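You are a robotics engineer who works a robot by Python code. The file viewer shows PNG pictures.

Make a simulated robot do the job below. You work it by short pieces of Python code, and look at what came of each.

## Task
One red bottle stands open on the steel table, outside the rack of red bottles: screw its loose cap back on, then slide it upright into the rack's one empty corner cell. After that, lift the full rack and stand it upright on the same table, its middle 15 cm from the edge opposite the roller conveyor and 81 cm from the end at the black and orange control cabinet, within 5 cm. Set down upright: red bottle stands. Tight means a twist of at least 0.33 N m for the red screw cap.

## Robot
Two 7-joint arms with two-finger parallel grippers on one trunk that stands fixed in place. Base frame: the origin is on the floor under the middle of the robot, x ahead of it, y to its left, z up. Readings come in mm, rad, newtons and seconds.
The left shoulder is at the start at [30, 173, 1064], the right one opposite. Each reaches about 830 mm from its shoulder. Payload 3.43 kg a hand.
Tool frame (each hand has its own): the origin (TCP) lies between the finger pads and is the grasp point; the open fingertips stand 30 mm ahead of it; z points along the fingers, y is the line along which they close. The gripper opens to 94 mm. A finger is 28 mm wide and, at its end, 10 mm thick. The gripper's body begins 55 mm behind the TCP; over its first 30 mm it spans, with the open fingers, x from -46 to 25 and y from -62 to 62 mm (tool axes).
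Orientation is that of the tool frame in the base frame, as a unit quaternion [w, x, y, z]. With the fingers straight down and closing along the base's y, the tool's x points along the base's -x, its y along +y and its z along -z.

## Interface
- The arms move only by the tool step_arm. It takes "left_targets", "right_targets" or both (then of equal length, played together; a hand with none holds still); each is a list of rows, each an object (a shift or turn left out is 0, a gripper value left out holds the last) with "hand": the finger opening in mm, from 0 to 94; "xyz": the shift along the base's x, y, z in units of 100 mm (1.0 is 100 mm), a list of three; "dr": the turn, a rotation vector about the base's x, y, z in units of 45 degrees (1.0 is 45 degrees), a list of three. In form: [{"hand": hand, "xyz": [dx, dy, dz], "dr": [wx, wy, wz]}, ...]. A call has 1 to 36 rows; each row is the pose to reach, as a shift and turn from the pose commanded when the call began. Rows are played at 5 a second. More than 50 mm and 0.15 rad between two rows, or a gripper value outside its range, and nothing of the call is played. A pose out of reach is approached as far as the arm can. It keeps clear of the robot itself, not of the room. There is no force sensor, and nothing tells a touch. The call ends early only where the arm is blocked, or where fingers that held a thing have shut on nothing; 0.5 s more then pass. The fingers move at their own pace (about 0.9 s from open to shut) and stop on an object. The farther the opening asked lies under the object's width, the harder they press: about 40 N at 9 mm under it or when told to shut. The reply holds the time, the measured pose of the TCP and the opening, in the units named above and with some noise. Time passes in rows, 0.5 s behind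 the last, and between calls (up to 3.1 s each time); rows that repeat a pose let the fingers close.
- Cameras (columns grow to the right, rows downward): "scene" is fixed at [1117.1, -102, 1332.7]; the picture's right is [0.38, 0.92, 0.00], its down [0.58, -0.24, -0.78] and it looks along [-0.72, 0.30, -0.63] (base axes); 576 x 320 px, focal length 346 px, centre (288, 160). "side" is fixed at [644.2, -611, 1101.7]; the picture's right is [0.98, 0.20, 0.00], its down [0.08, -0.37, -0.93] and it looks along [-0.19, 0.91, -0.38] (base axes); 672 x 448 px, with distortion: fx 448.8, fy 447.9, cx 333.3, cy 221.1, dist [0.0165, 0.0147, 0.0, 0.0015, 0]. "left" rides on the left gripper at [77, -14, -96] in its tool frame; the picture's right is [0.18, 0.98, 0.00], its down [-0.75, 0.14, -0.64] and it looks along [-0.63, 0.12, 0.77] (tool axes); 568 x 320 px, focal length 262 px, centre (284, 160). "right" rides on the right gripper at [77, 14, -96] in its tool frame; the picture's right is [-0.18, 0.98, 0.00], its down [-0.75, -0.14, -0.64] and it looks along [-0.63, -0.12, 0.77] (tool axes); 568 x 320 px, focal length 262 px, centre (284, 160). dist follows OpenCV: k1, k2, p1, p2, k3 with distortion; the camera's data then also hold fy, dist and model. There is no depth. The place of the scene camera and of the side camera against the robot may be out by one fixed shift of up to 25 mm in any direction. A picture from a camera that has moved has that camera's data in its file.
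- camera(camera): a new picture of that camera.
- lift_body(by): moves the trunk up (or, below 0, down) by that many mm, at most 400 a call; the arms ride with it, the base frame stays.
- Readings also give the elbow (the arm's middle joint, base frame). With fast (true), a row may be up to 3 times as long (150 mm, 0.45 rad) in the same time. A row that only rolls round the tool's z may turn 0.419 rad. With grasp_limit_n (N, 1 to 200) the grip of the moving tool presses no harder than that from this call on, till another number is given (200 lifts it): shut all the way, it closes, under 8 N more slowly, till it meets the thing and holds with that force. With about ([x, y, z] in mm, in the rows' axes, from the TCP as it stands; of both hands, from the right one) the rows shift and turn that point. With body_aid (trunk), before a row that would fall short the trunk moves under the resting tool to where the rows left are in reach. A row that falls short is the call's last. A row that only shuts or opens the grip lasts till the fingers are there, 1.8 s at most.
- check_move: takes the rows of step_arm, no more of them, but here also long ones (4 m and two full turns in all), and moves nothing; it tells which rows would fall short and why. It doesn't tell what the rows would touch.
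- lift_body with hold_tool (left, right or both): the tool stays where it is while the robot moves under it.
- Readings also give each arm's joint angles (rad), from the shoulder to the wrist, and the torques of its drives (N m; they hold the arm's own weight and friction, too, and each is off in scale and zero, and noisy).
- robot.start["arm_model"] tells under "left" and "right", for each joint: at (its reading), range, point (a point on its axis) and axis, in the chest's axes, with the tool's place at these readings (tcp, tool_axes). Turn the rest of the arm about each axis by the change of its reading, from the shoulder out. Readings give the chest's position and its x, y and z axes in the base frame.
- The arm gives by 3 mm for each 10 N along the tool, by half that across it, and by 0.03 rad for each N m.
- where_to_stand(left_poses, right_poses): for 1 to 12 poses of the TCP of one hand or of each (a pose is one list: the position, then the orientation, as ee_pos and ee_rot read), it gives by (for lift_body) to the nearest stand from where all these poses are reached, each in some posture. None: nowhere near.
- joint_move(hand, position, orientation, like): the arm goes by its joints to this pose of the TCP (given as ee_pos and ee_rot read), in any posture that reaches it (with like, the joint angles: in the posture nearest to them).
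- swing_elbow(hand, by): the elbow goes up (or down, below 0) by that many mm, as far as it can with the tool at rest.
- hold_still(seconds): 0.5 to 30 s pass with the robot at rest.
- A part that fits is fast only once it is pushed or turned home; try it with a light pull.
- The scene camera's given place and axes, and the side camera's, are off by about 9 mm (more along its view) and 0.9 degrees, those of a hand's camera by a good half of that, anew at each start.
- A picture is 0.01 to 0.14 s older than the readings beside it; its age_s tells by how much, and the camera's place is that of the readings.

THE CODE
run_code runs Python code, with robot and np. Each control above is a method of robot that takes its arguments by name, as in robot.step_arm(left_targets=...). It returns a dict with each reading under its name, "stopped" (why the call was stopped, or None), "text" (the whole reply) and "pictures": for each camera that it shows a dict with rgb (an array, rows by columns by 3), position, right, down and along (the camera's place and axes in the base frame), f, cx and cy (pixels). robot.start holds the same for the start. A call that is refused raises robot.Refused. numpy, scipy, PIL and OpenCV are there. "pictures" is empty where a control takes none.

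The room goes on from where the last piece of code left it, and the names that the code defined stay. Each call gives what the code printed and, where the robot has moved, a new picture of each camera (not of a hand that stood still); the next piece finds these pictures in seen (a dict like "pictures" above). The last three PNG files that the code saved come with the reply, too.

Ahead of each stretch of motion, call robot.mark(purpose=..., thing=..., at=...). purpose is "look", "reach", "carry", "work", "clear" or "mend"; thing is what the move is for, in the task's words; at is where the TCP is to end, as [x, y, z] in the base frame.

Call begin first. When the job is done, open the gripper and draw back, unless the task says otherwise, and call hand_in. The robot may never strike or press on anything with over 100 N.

Request:
begin()

```text
The code runs in /workdir/runs/start0.
time: 0.0
left_ee_pos: [427.9, 335.9, 1078.1]
left_ee_rot: [0.0, 0.001, 1.0, 0.0]
left_width: 94.2
left_joint angles: [0.199, 0.232, 0.007, 1.604, -0.363, 1.257, -0.087]
left_joint torques: [-4.31, -10.7, 2.62, -5.18, -0.03, 0.02, -0.06]
left_elbow: [136.5, 299.0, 1342.3]
right_ee_pos: [457.7, -102.5, 1076.2]
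right_ee_rot: [0.0, 0.001, 1.0, 0.0]
right_width: 93.9
right_joint angles: [-0.316, 0.433, 0.003, 1.59, -0.351, 1.251, 0.454]
right_joint torques: [-4.21, -13.12, 2.1, -5.13, 0.0, 0.13, 0.16]
right_elbow: [188.1, -220.7, 1340.5]
trunk travel left (down, up): [-181.0, 229.0]
chest position: [-0.1, -0.3, 1064.5]
chest axes: [[1.0, -0.0002, 0.0], [0.0002, 1.0, 0.0], [0.0, 0.0, 1.0]]
at 0 s; pictures: scene, right, left, side
```

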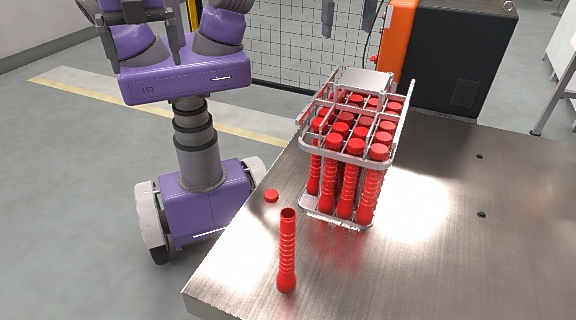

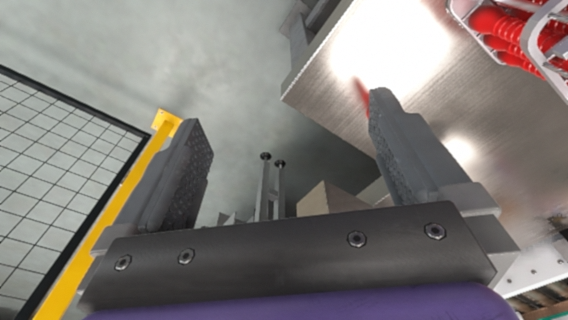

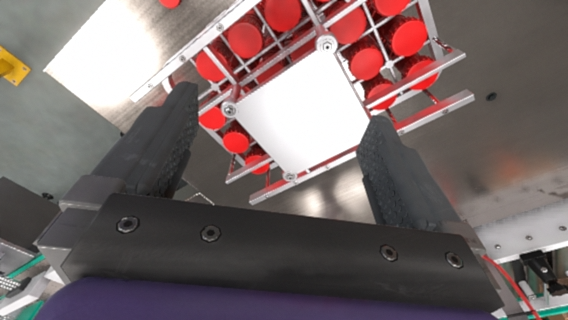

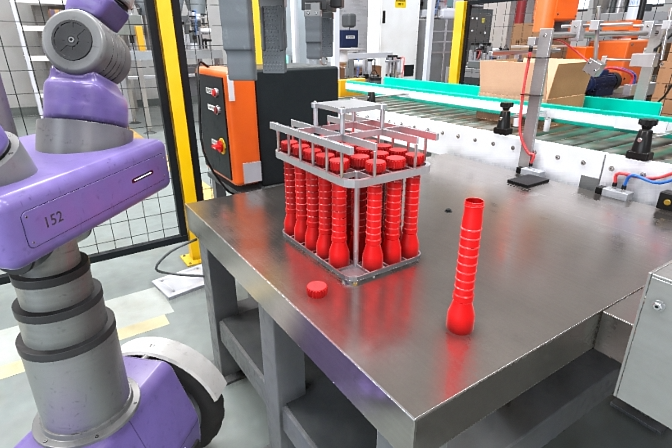

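```python
import json, cv2
from PIL import Image
s=robot.start
print(s.keys())
for k,v in s.items():
    if k not in('pictures','text'): print(k, v)
for c,p in s['pictures'].items():
    print(c,{k:v for k,v in p.items() if k!='rgb'}, p['rgb'].shape)
def crop(p,box,sc,name):
    im=p['rgb'] if isinstance(p,dict) else p
    x0,y0,x1,y1=box
    Image.fromarray(im[y0:y1,x0:x1]).resize(((x1-x0)*sc,(y1-y0)*sc),Image.BICUBIC).save(name)
P=s['pictures']
crop(P['side'],(250,80,510,350),4,'a.png')
crop(P['scene'],(240,50,440,310),4,'b.png')
crop(P['left'],(100,0,500,220),3,'c.png')
```

```text
dict_keys(['stopped', 'text', 'time', 'left_ee_pos', 'left_ee_rot', 'left_width', 'left_joint angles', 'left_joint torques', 'left_elbow', 'right_ee_pos', 'right_ee_rot', 'right_width', 'right_joint angles', 'right_joint torques', 'right_elbow', 'trunk travel left (down, up)', 'chest position', 'chest axes', 'pictures', 'arm_model'])
stopped None
time 0.0
left_ee_pos [427.9, 335.9, 1078.1]
left_ee_rot [0.0, 0.001, 1.0, 0.0]
left_width 94.2
left_joint angles [0.199, 0.232, 0.007, 1.604, -0.363, 1.257, -0.087]
left_joint torques [-4.31, -10.7, 2.62, -5.18, -0.03, 0.02, -0.06]
left_elbow [136.5, 299.0, 1342.3]
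right_ee_pos [457.7, -102.5, 1076.2]
right_ee_rot [0.0, 0.001, 1.0, 0.0]
right_width 93.9
right_joint angles [-0.316, 0.433, 0.003, 1.59, -0.351, 1.251, 0.454]
right_joint torques [-4.21, -13.12, 2.1, -5.13, 0.0, 0.13, 0.16]
right_elbow [188.1, -220.7, 1340.5]
trunk travel left (down, up) [-181.0, 229.0]
chest position [-0.1, -0.3, 1064.5]
chest axes [[1.0, -0.0002, 0.0], [0.0002, 1.0, 0.0], [0.0, 0.0, 1.0]]
arm_model {'left': {'at': [0.19827, 0.23143, 0.00628, 1.60466, -0.36338, 1.25629, -0.08727], 'range': [[-2.25147, 2.25147], [-1.46608, 2.05949], [-2.56563, 2.56563], [0.03491, 2.56563], [-2.86234, 2.86234], [-2.00713, 2.00713], [-3.00197, 3.00197]], 'point': [[30.0, 119.2, -148.5], [30.0, 173.4, 0.0], [51.7, 209.8, 86.9], [136.4, 298.1, 279.9], [235.7, 319.5, 282.0], [427.5, 336.2, 219.4], [427.5, 336.2, 149.4]], 'axis': [[0.0, 0.3429, 0.9394], [-0.1969, 0.921, -0.3362], [-0.2248, -0.3762, -0.8989], [-0.1908, 0.9216, -0.338], [-0.9474, -0.0828, 0.3092], [-0.087, 0.9962, 0.0], [-0.0001, 0.0, 1.0]], 'slides': [False, False, False, False, False, False, False], 'tcp': [427.5, 336.2, 14.4], 'tool_axes': [[-1.0, 0.0001, -0.0001], [0.0001, 1.0, 0.0], [0.0001, 0.0, -1.0]]}, 'right': {'at': [-0.3159, 0.43354, 0.00384, 1.58965, -0.35151, 1.25192, 0.45326], 'range': [[-2.25147, 2.25147], [-1.46608, 2.05949], [-2.56563, 2.56563], [0.03491, 2.56563], [-2.86234, 2.86234], [-2.00713, 2.00713], [-3.00197, 3.00197]], 'point': [[30.0, -119.2, -148.5], [30.0, -173.4, 0.0], [68.6, -191.7, 86.8], [189.3, -219.6, 278.7], [285.3, -186.4, 280.5], [458.1, -102.3, 217.1], [458.1, -102.3, 147.1]], 'axis': [[0.0, 0.3429, -0.9394], [-0.3107, 0.8929, 0.3259], [0.3993, -0.1886, 0.8972], [-0.314, 0.8913, 0.3271], [0.8538, 0.4158, -0.3135], [-0.4378, 0.8991, 0.0001], [0.0, 0.0, -1.0]], 'slides': [False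, False, False, False, False, False, False], 'tcp': [458.1, -102.3, 12.1], 'tool_axes': [[-1.0, 0.0002, 0.0], [0.0002, 1.0, 0.0], [0.0, 0.0, -1.0]]}}
scene {'position': array([1117.1, -102. , 1332.7]), 'right': array([0.3812, 0.9245, 0.    ]), 'down': array([ 0.578 , -0.2383, -0.7805]), 'along': array([-0.7216,  0.2975, -0.6252]), 'f': 346.3, 'cx': 288.0, 'cy': 160.0, 'age_s': 0.097} (320, 576, 3)
right {'position': array([ 382.6,  -88. , 1171.9]), 'right': array([1.843e-01, 9.828e-01, 5.000e-04]), 'down': array([ 0.7533, -0.1417,  0.6423]), 'along': array([ 0.6314, -0.118 , -0.7664]), 'f': 262.5, 'cx': 284.0, 'cy': 160.0, 'age_s': 0.039} (320, 568, 3)
left {'position': array([ 351.6,  322.4, 1175.6]), 'right': array([-0.1824,  0.9833,  0.0013]), 'down': array([0.7538, 0.139 , 0.6423]), 'along': array([ 0.6313,  0.1181, -0.7665]), 'f': 262.5, 'cx': 284.0, 'cy': 160.0, 'age_s': 0.036} (320, 568, 3)
side {'position': array([ 644.2, -611. , 1101.7]), 'right': array([0.9791, 0.2036, 0.    ]), 'down': array([ 0.0774, -0.3721, -0.925 ]), 'along': array([-0.1883,  0.9056, -0.3801]), 'f': 448.8, 'cx': 333.3, 'cy': 221.1, 'fy': 447.9, 'dist': array([0.0165, 0.0147, 0.    , 0.0015, 0.    ]), 'model': 'radial', 'age_s': 0.078} (448, 672, 3)
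at 0 s; pictures: a.png, b.png, c.png
```

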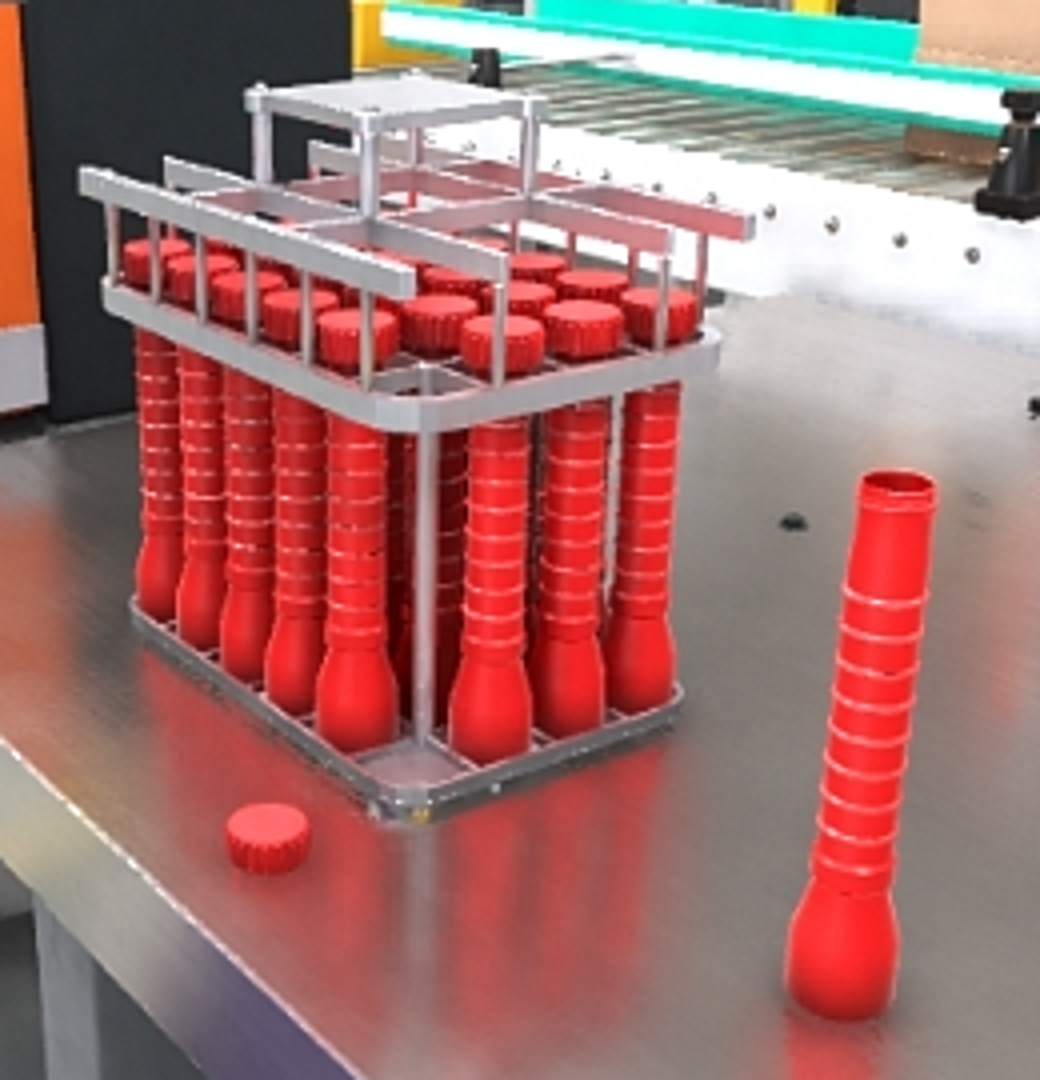

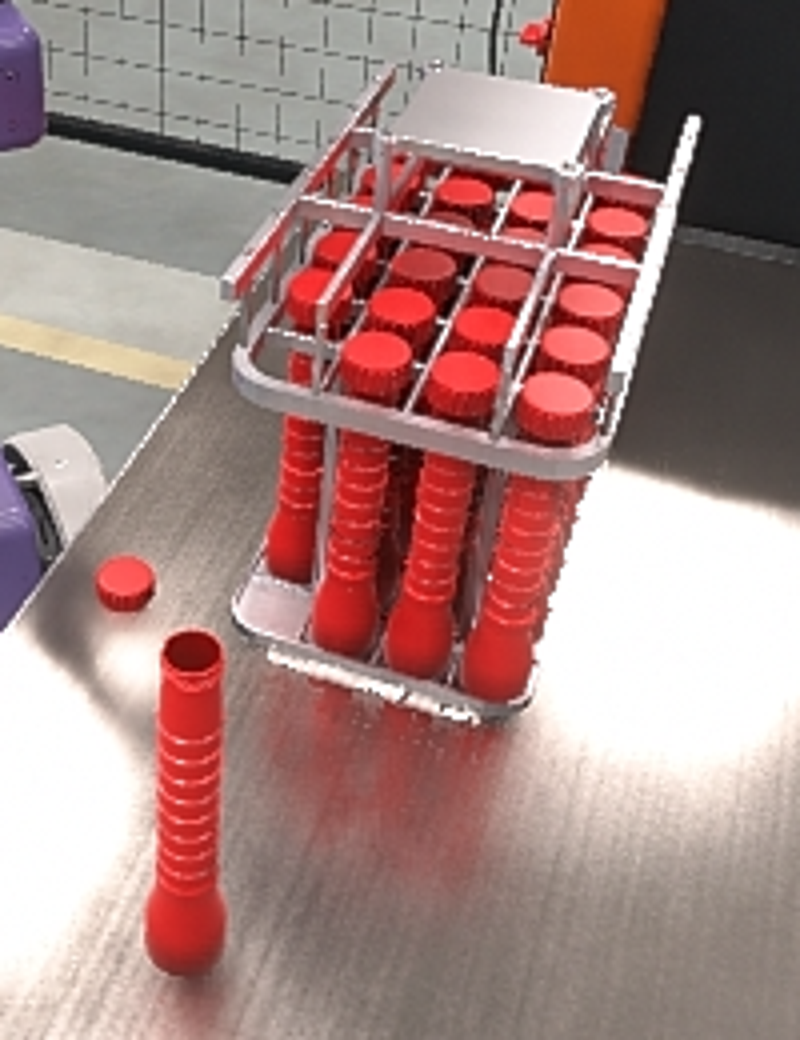

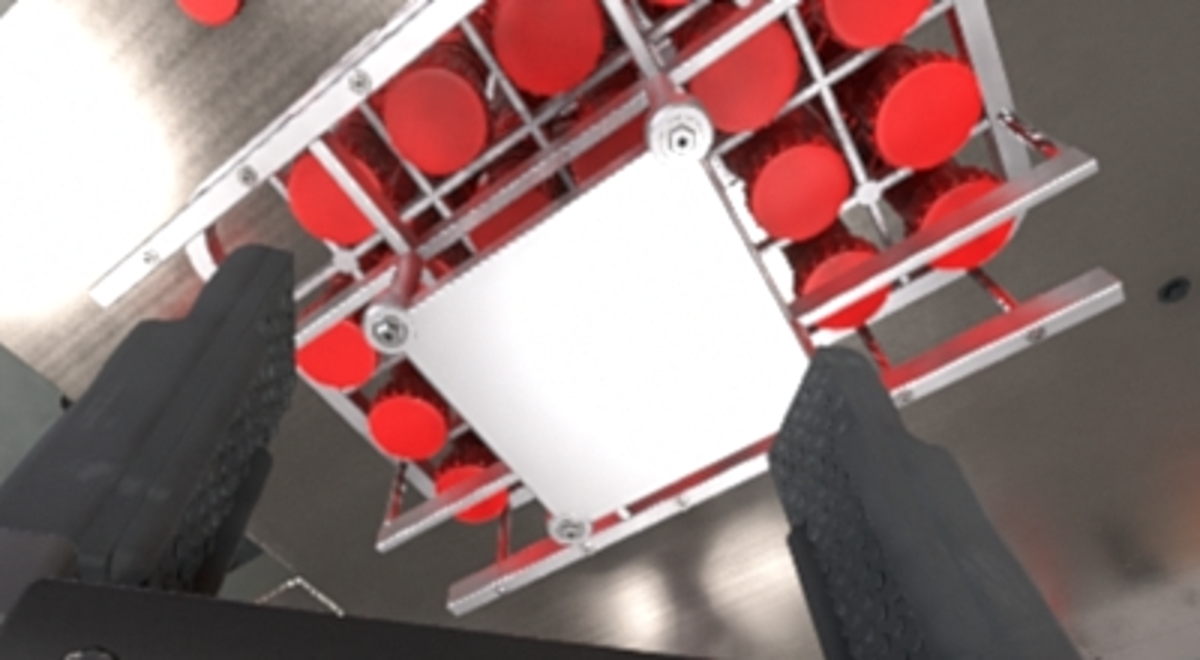

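```python
def grab(cam,n=6):
    ps=[]
    for i in range(n):
        r=robot.camera(camera=cam)
        ps.append(r['pictures'][cam])
    p=dict(ps[-1]); p['rgb']=np.clip(np.mean([q['rgb'].astype(float) for q in ps],0)+.5,0,255).astype(np.uint8)
    for k in('position','right','down','along'): p[k]=np.mean([q[k] for q in ps],0)
    return p,r
A0={}
for c in('scene','side','left','right'):
    A0[c],r=grab(c,8)
print(r['text'])
def big(p,sc,name): 
    h,w=p['rgb'].shape[:2]; crop(p,(0,0,w,h),sc,name)
big(A0['scene'],3,'a.png');big(A0['side'],2,'b.png');big(A0['right'],3,'c.png')
```

```text
taken
at 0 s; pictures: a.png, b.png, c.png
```

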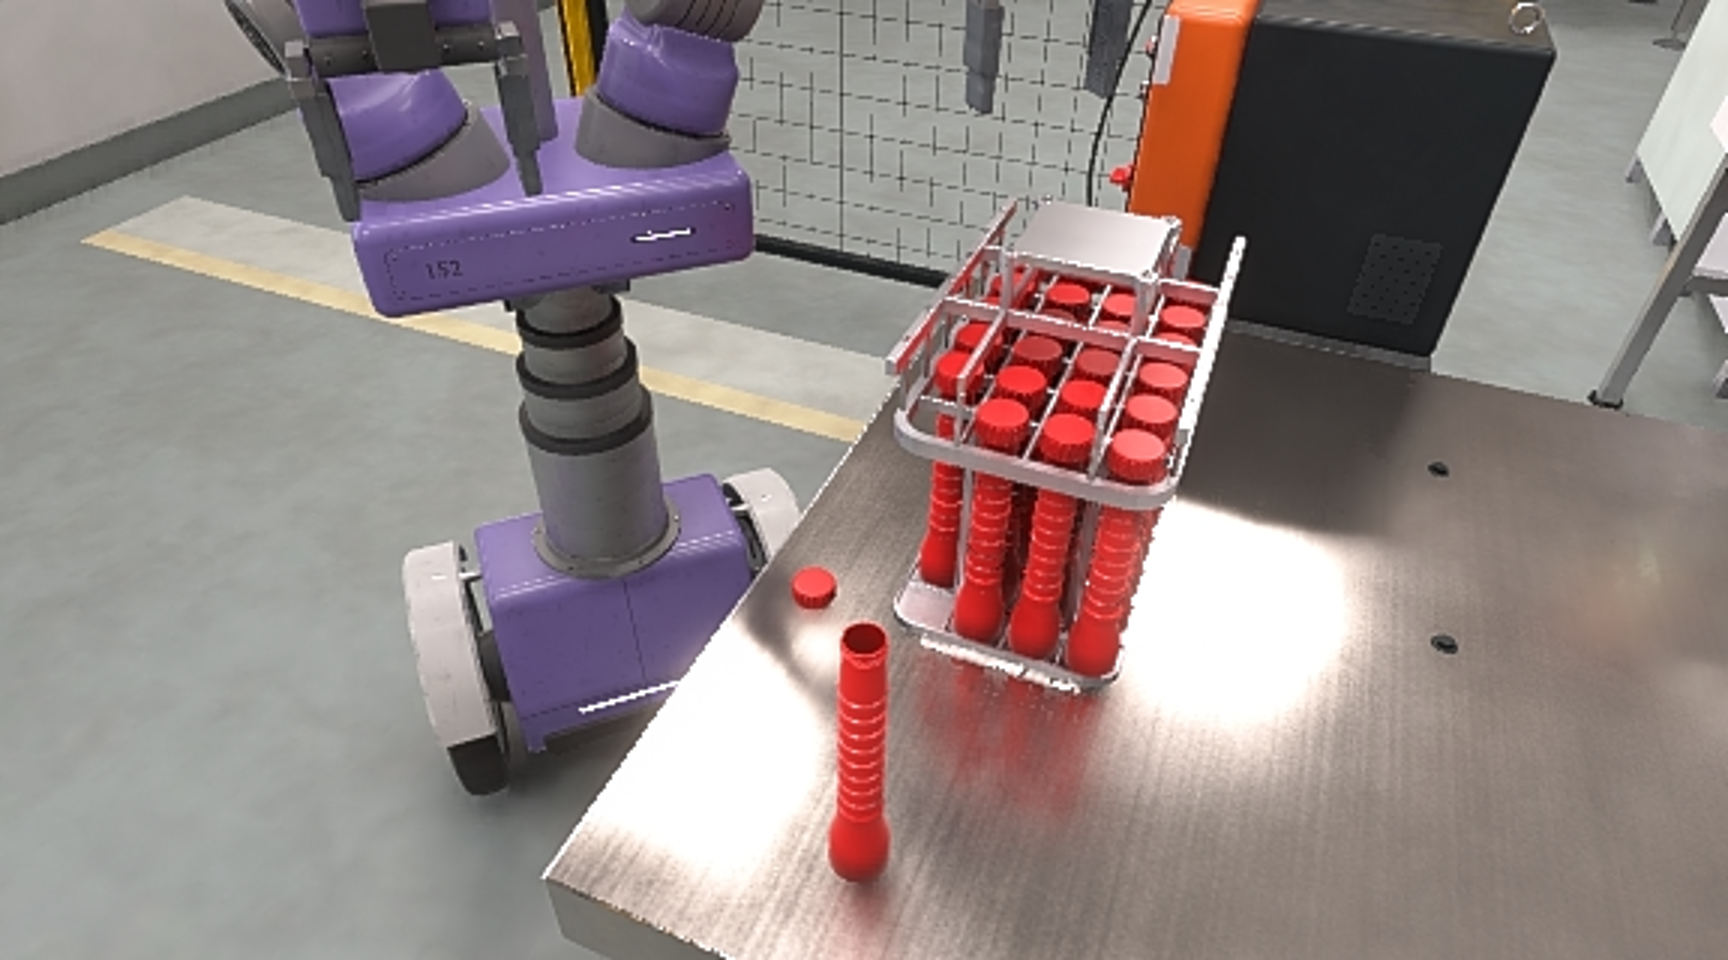

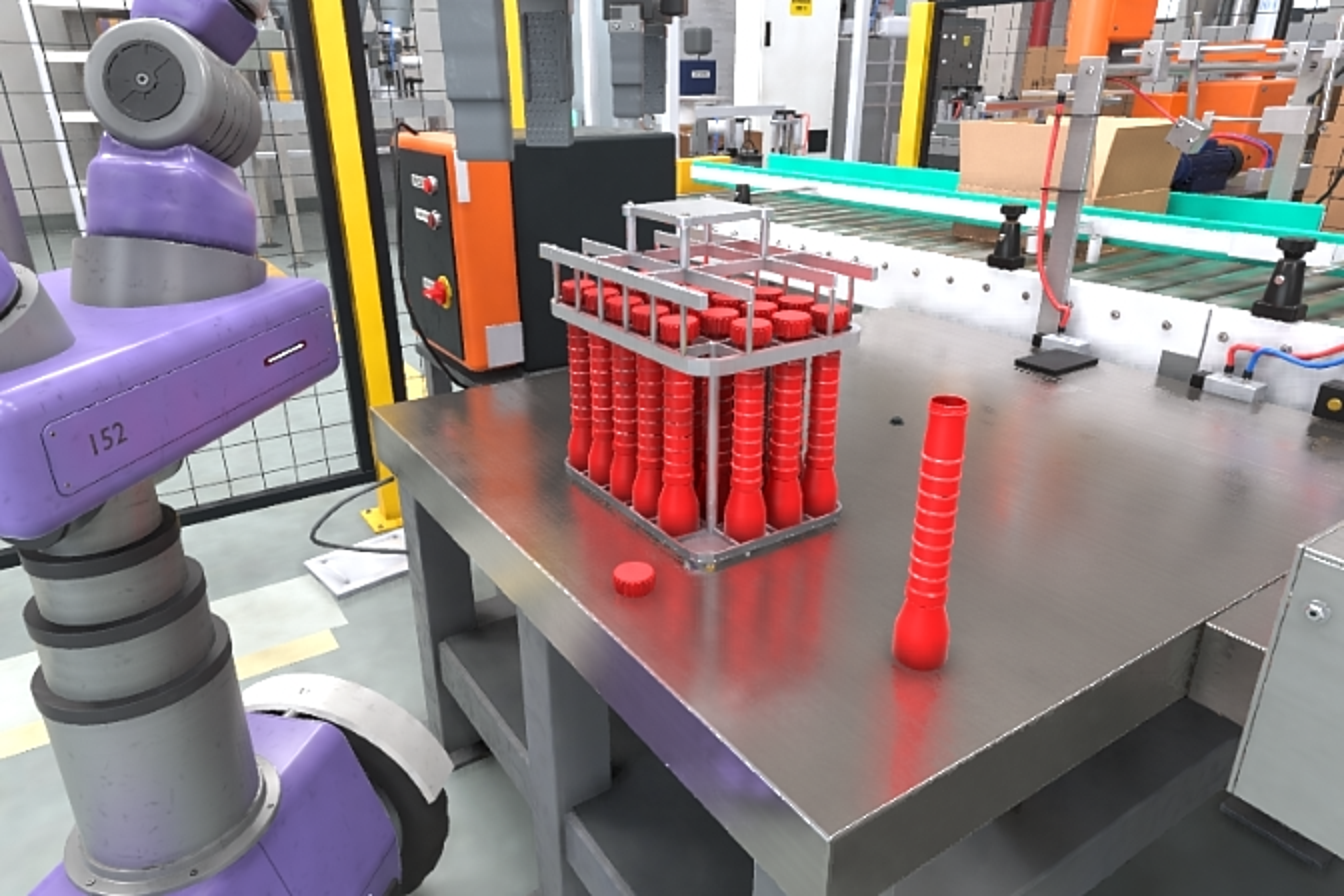

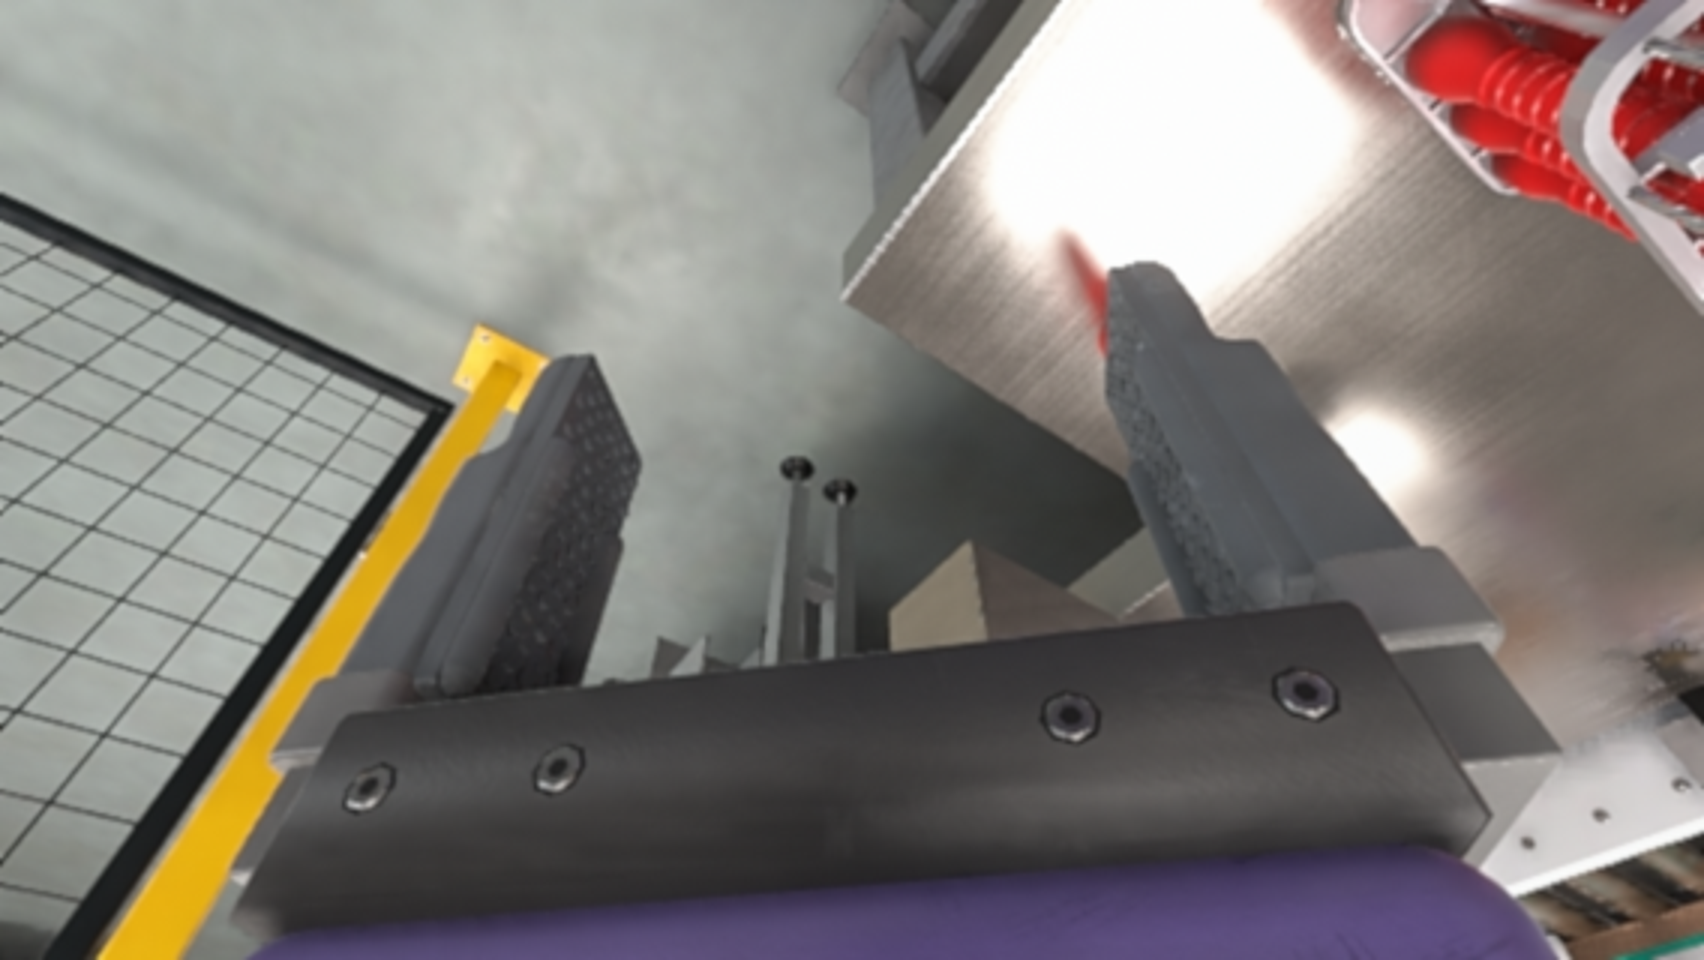

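```python
from scipy.spatial.transform import Rotation as Rot
from scipy.optimize import least_squares
np.set_printoptions(precision=2,suppress=True,linewidth=150)
def camR(p):
    M=np.array([p['right'],p['down'],p['along']],float).T
    U,_,Vt=np.linalg.svd(M); return U@Vt
def proj(p,X):
    X=np.atleast_2d(np.array(X,float)); q=(X-p['position'])@camR(p)
    x=q[:,0]/q[:,2]; y=q[:,1]/q[:,2]
    if 'dist' in p:
        k1,k2,p1,p2,k3=p['dist']; r2=x*x+y*y; d=1+k1*r2+k2*r2**2+k3*r2**3
        x,y=x*d+2*p1*x*y+p2*(r2+2*x*x), y*d+p1*(r2+2*y*y)+2*p2*x*y
    return np.stack([p['f']*x+p['cx'],p.get('fy',p['f'])*y+p['cy']],1)
def ray(p,uv):
    x=(uv[0]-p['cx'])/p['f']; y=(uv[1]-p['cy'])/p.get('fy',p['f'])
    if 'dist' in p:
        x,y=cv2.undistortPoints(np.array([[[x,y]]]),np.eye(3),np.array(p['dist']))[0,0]
    d=camR(p)@np.array([x,y,1.]); return np.array(p['position'],float),d/np.linalg.norm(d)
def onz(p,uv,z):
    o,d=ray(p,uv); return o+d*(z-o[2])/d[2]
def tri(*obs):
    A=np.zeros((3,3));b=np.zeros(3);R=[]
    for p,uv in obs:
        o,d=ray(p,uv);M=np.eye(3)-np.outer(d,d);A+=M;b+=M@o;R.append((o,M))
    X=np.linalg.solve(A,b); return X,np.array([np.linalg.norm(M@(X-o)) for o,M in R])
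sc,sd,L,Rr=A0['scene'],A0['side'],A0['left'],A0['right']
print('corner',tri((sc,(544/3,877/3)),(sd,(830/2,838/2)),(Rr,(843/3,298/3))))
print('corner',tri((sc,(544/3,877/3)),(sd,(830/2,838/2))))
print('bottle top',tri((sc,(864/3,638/3)),(sd,(949/2,402/2))))
print('cap top',tri((sc,(814/3,582/3)),(sd,(634/2,572/2))))
print('hole',tri((sc,(1444/3,643/3)),(sd,(897/2,421/2))))
print('plate near',tri((sc,(240+382/4,50+137/4)),(sd,(250+370/4,80+111/4)),(L,(100+388/3,328/3))))
print('plate 2',tri((sc,(240+434/4,50+68/4)),(sd,(250+260/4,80+90/4)),(L,(100+681/3,138/3))))
print('plate 3',tri((sc,(240+570/4,50+167/4)),(sd,(250+530/4,80+96/4)),(L,(100+570/3,528/3))))
print('plate 4',tri((sc,(240+602/4,50+95/4)),(sd,(250+413/4,80+77/4))))
crop(sd,(260,90,440,200),8,'a.png');crop(sd,(270,200,440,310),8,'b.png');crop(sc,(285,55,425,185),8,'c.png')
```

```text
corner (array([ 653.29, -152.4 ,  636.67]), array([8.71, 4.49, 8.67]))
corner (array([ 657.45, -160.18,  646.18]), array([0.12, 0.12]))
bottle top (array([723.01,  60.5 , 870.72]), array([0.45, 0.45]))
cap top (array([460.24, 118.76, 657.58]), array([0.24, 0.24]))
hole (array([724.96, 621.28, 640.97]), array([5.07, 5.07]))
plate near (array([473.87, 290.43, 967.04]), array([7.02, 3.58, 5.39]))
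plate 2 (array([403.02, 362.28, 968.39]), array([3.75, 2.15, 4.33]))
plate 3 (array([546.6 , 364.55, 966.97]), array([2.2 , 2.89, 1.62]))
plate 4 (array([474.1 , 435.85, 967.1 ]), array([2.09, 2.09]))
at 0 s; pictures: a.png, b.png, c.png
```

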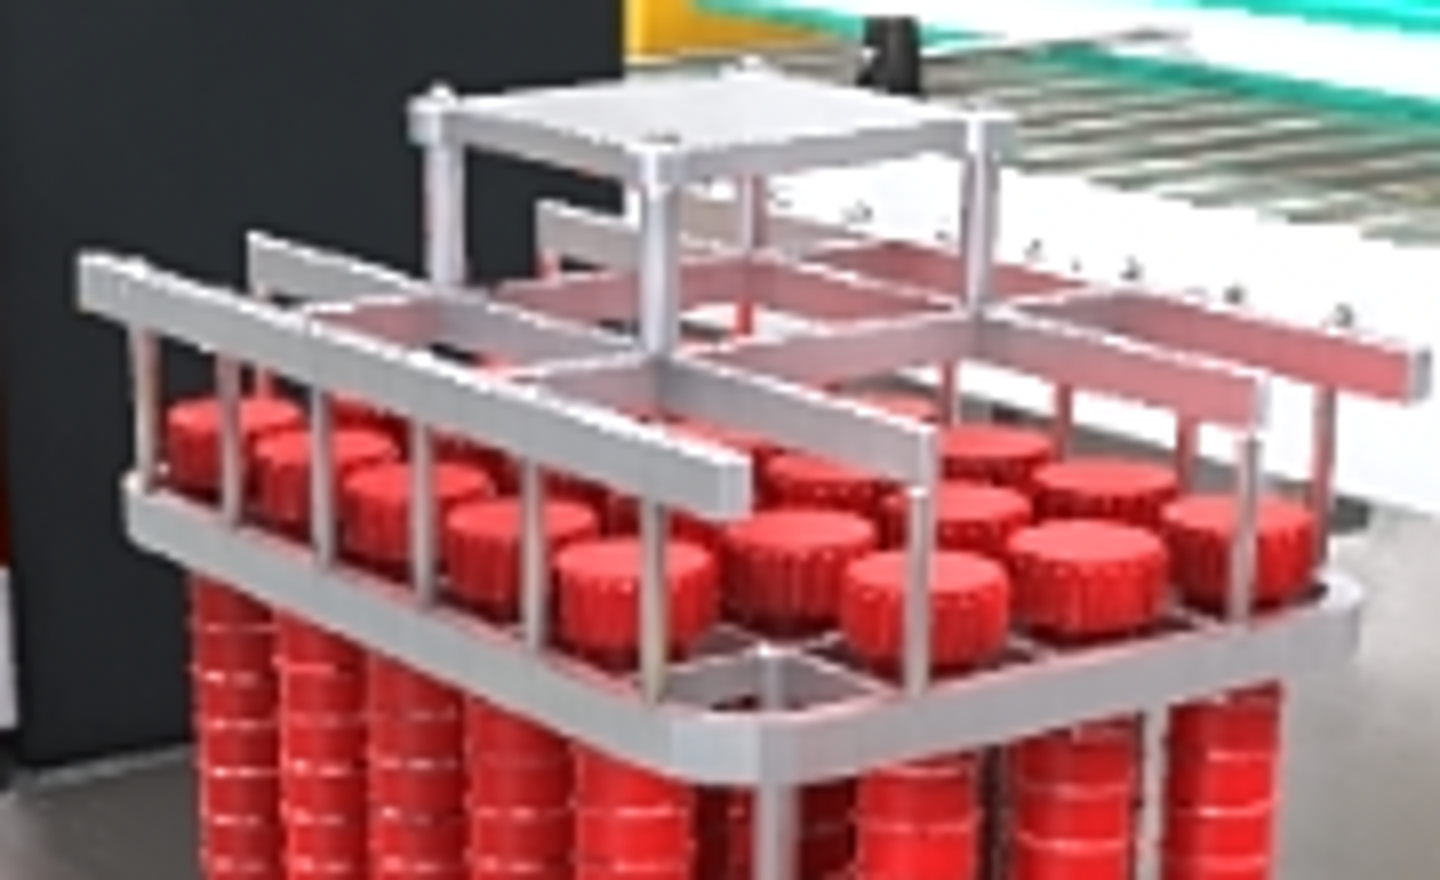

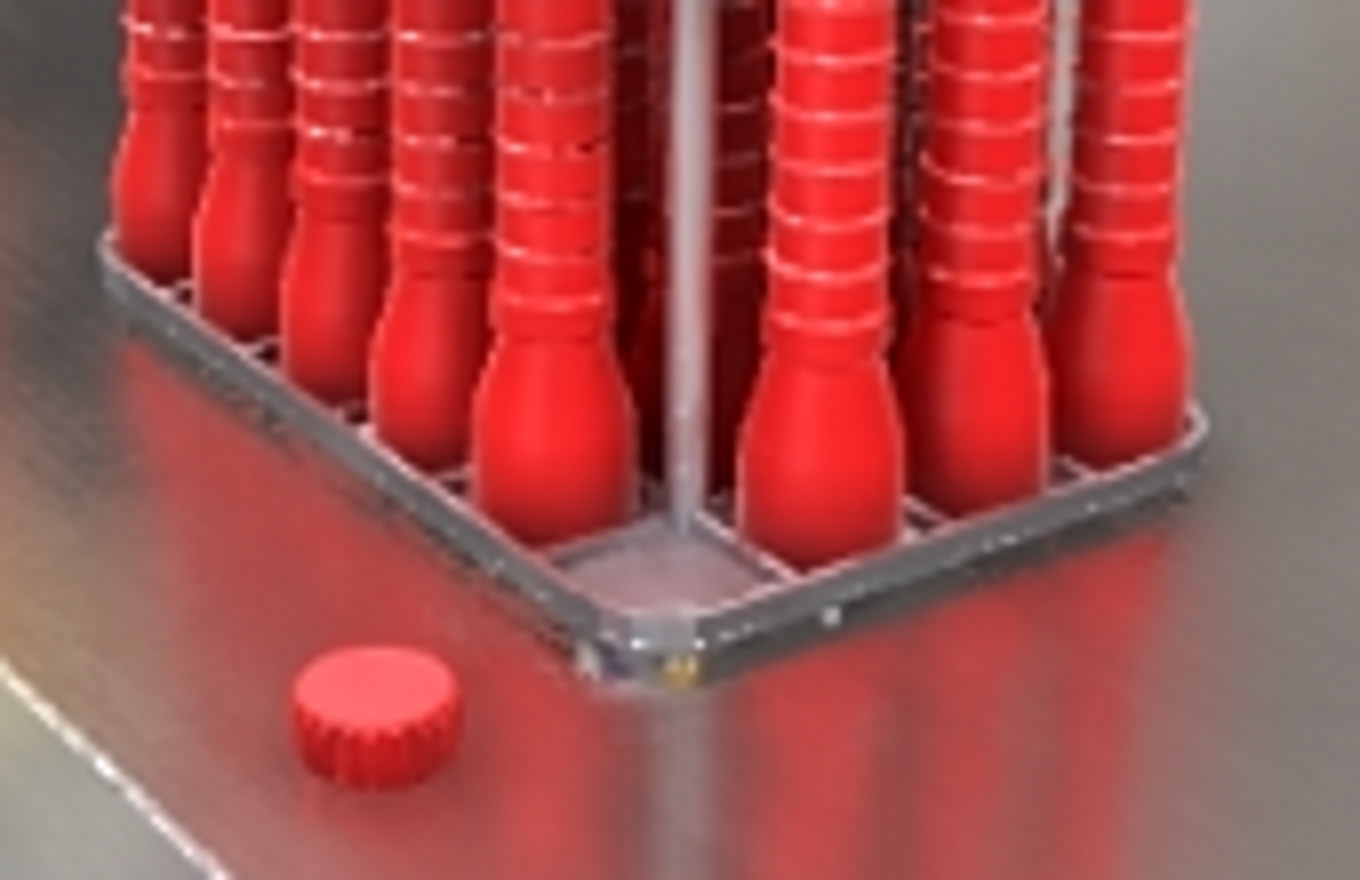

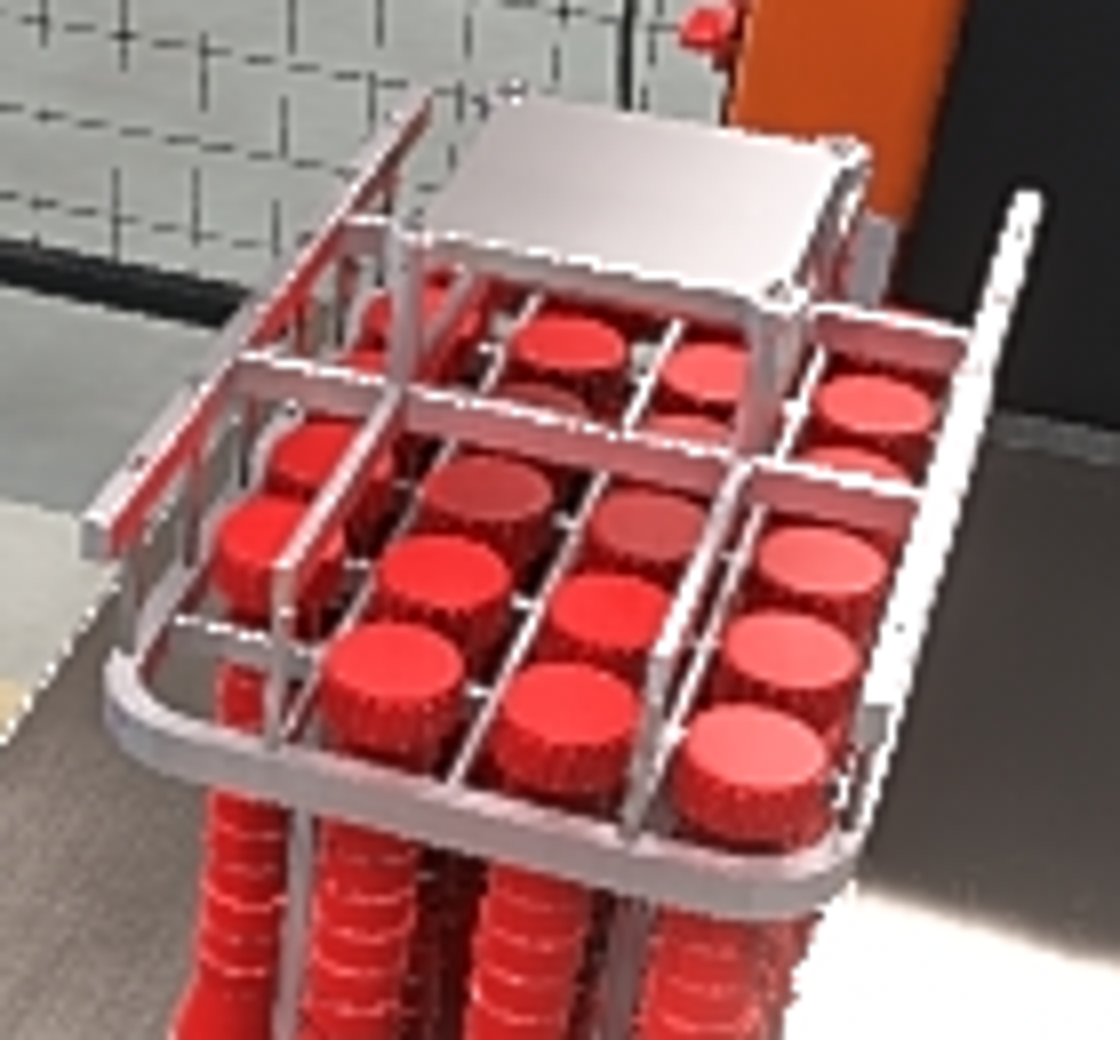

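```python
for z in(636,643):
    print(z,'near corner',onz(sd,(830/2,838/2),z),'far corner',onz(sd,(372/2,407/2),z),'end edge',onz(sd,(1205/2,622/2),z),'cab edge',onz(sd,(560/2,370/2),z),
      onz(sc,(1430/3,372/3),z),onz(sc,(1727/3,428/3),z),'edge',onz(sc,(880/3,405/3),z),onz(sc,(544/3,877/3),z))
big(L,3,'a.png');crop(sd,(200,0,360,100),8,'b.png');crop(sc,(80,0,400,100),5,'c.png')
```

```text
636 near corner [ 657.65 -149.98  636.  ] far corner [-50.11 545.11 636.  ] end edge [980.94 175.7  636.  ] cab edge [170.38 778.22 636.  ] [382.07 955.71 636.  ] [ 601.39 1178.69  636.  ] edge [189.43 300.89 636.  ] [ 650.76 -161.09  636.  ]
643 near corner [ 657.45 -156.91  643.  ] far corner [-39.67 527.73 643.  ] end edge [975.88 163.88 643.  ] cab edge [177.5  757.33 643.  ] [389.45 945.09 643.  ] [ 606.57 1165.82  643.  ] edge [198.75 296.84 643.  ] [ 655.44 -160.5   643.  ]
at 0 s; pictures: a.png, b.png, c.png
```

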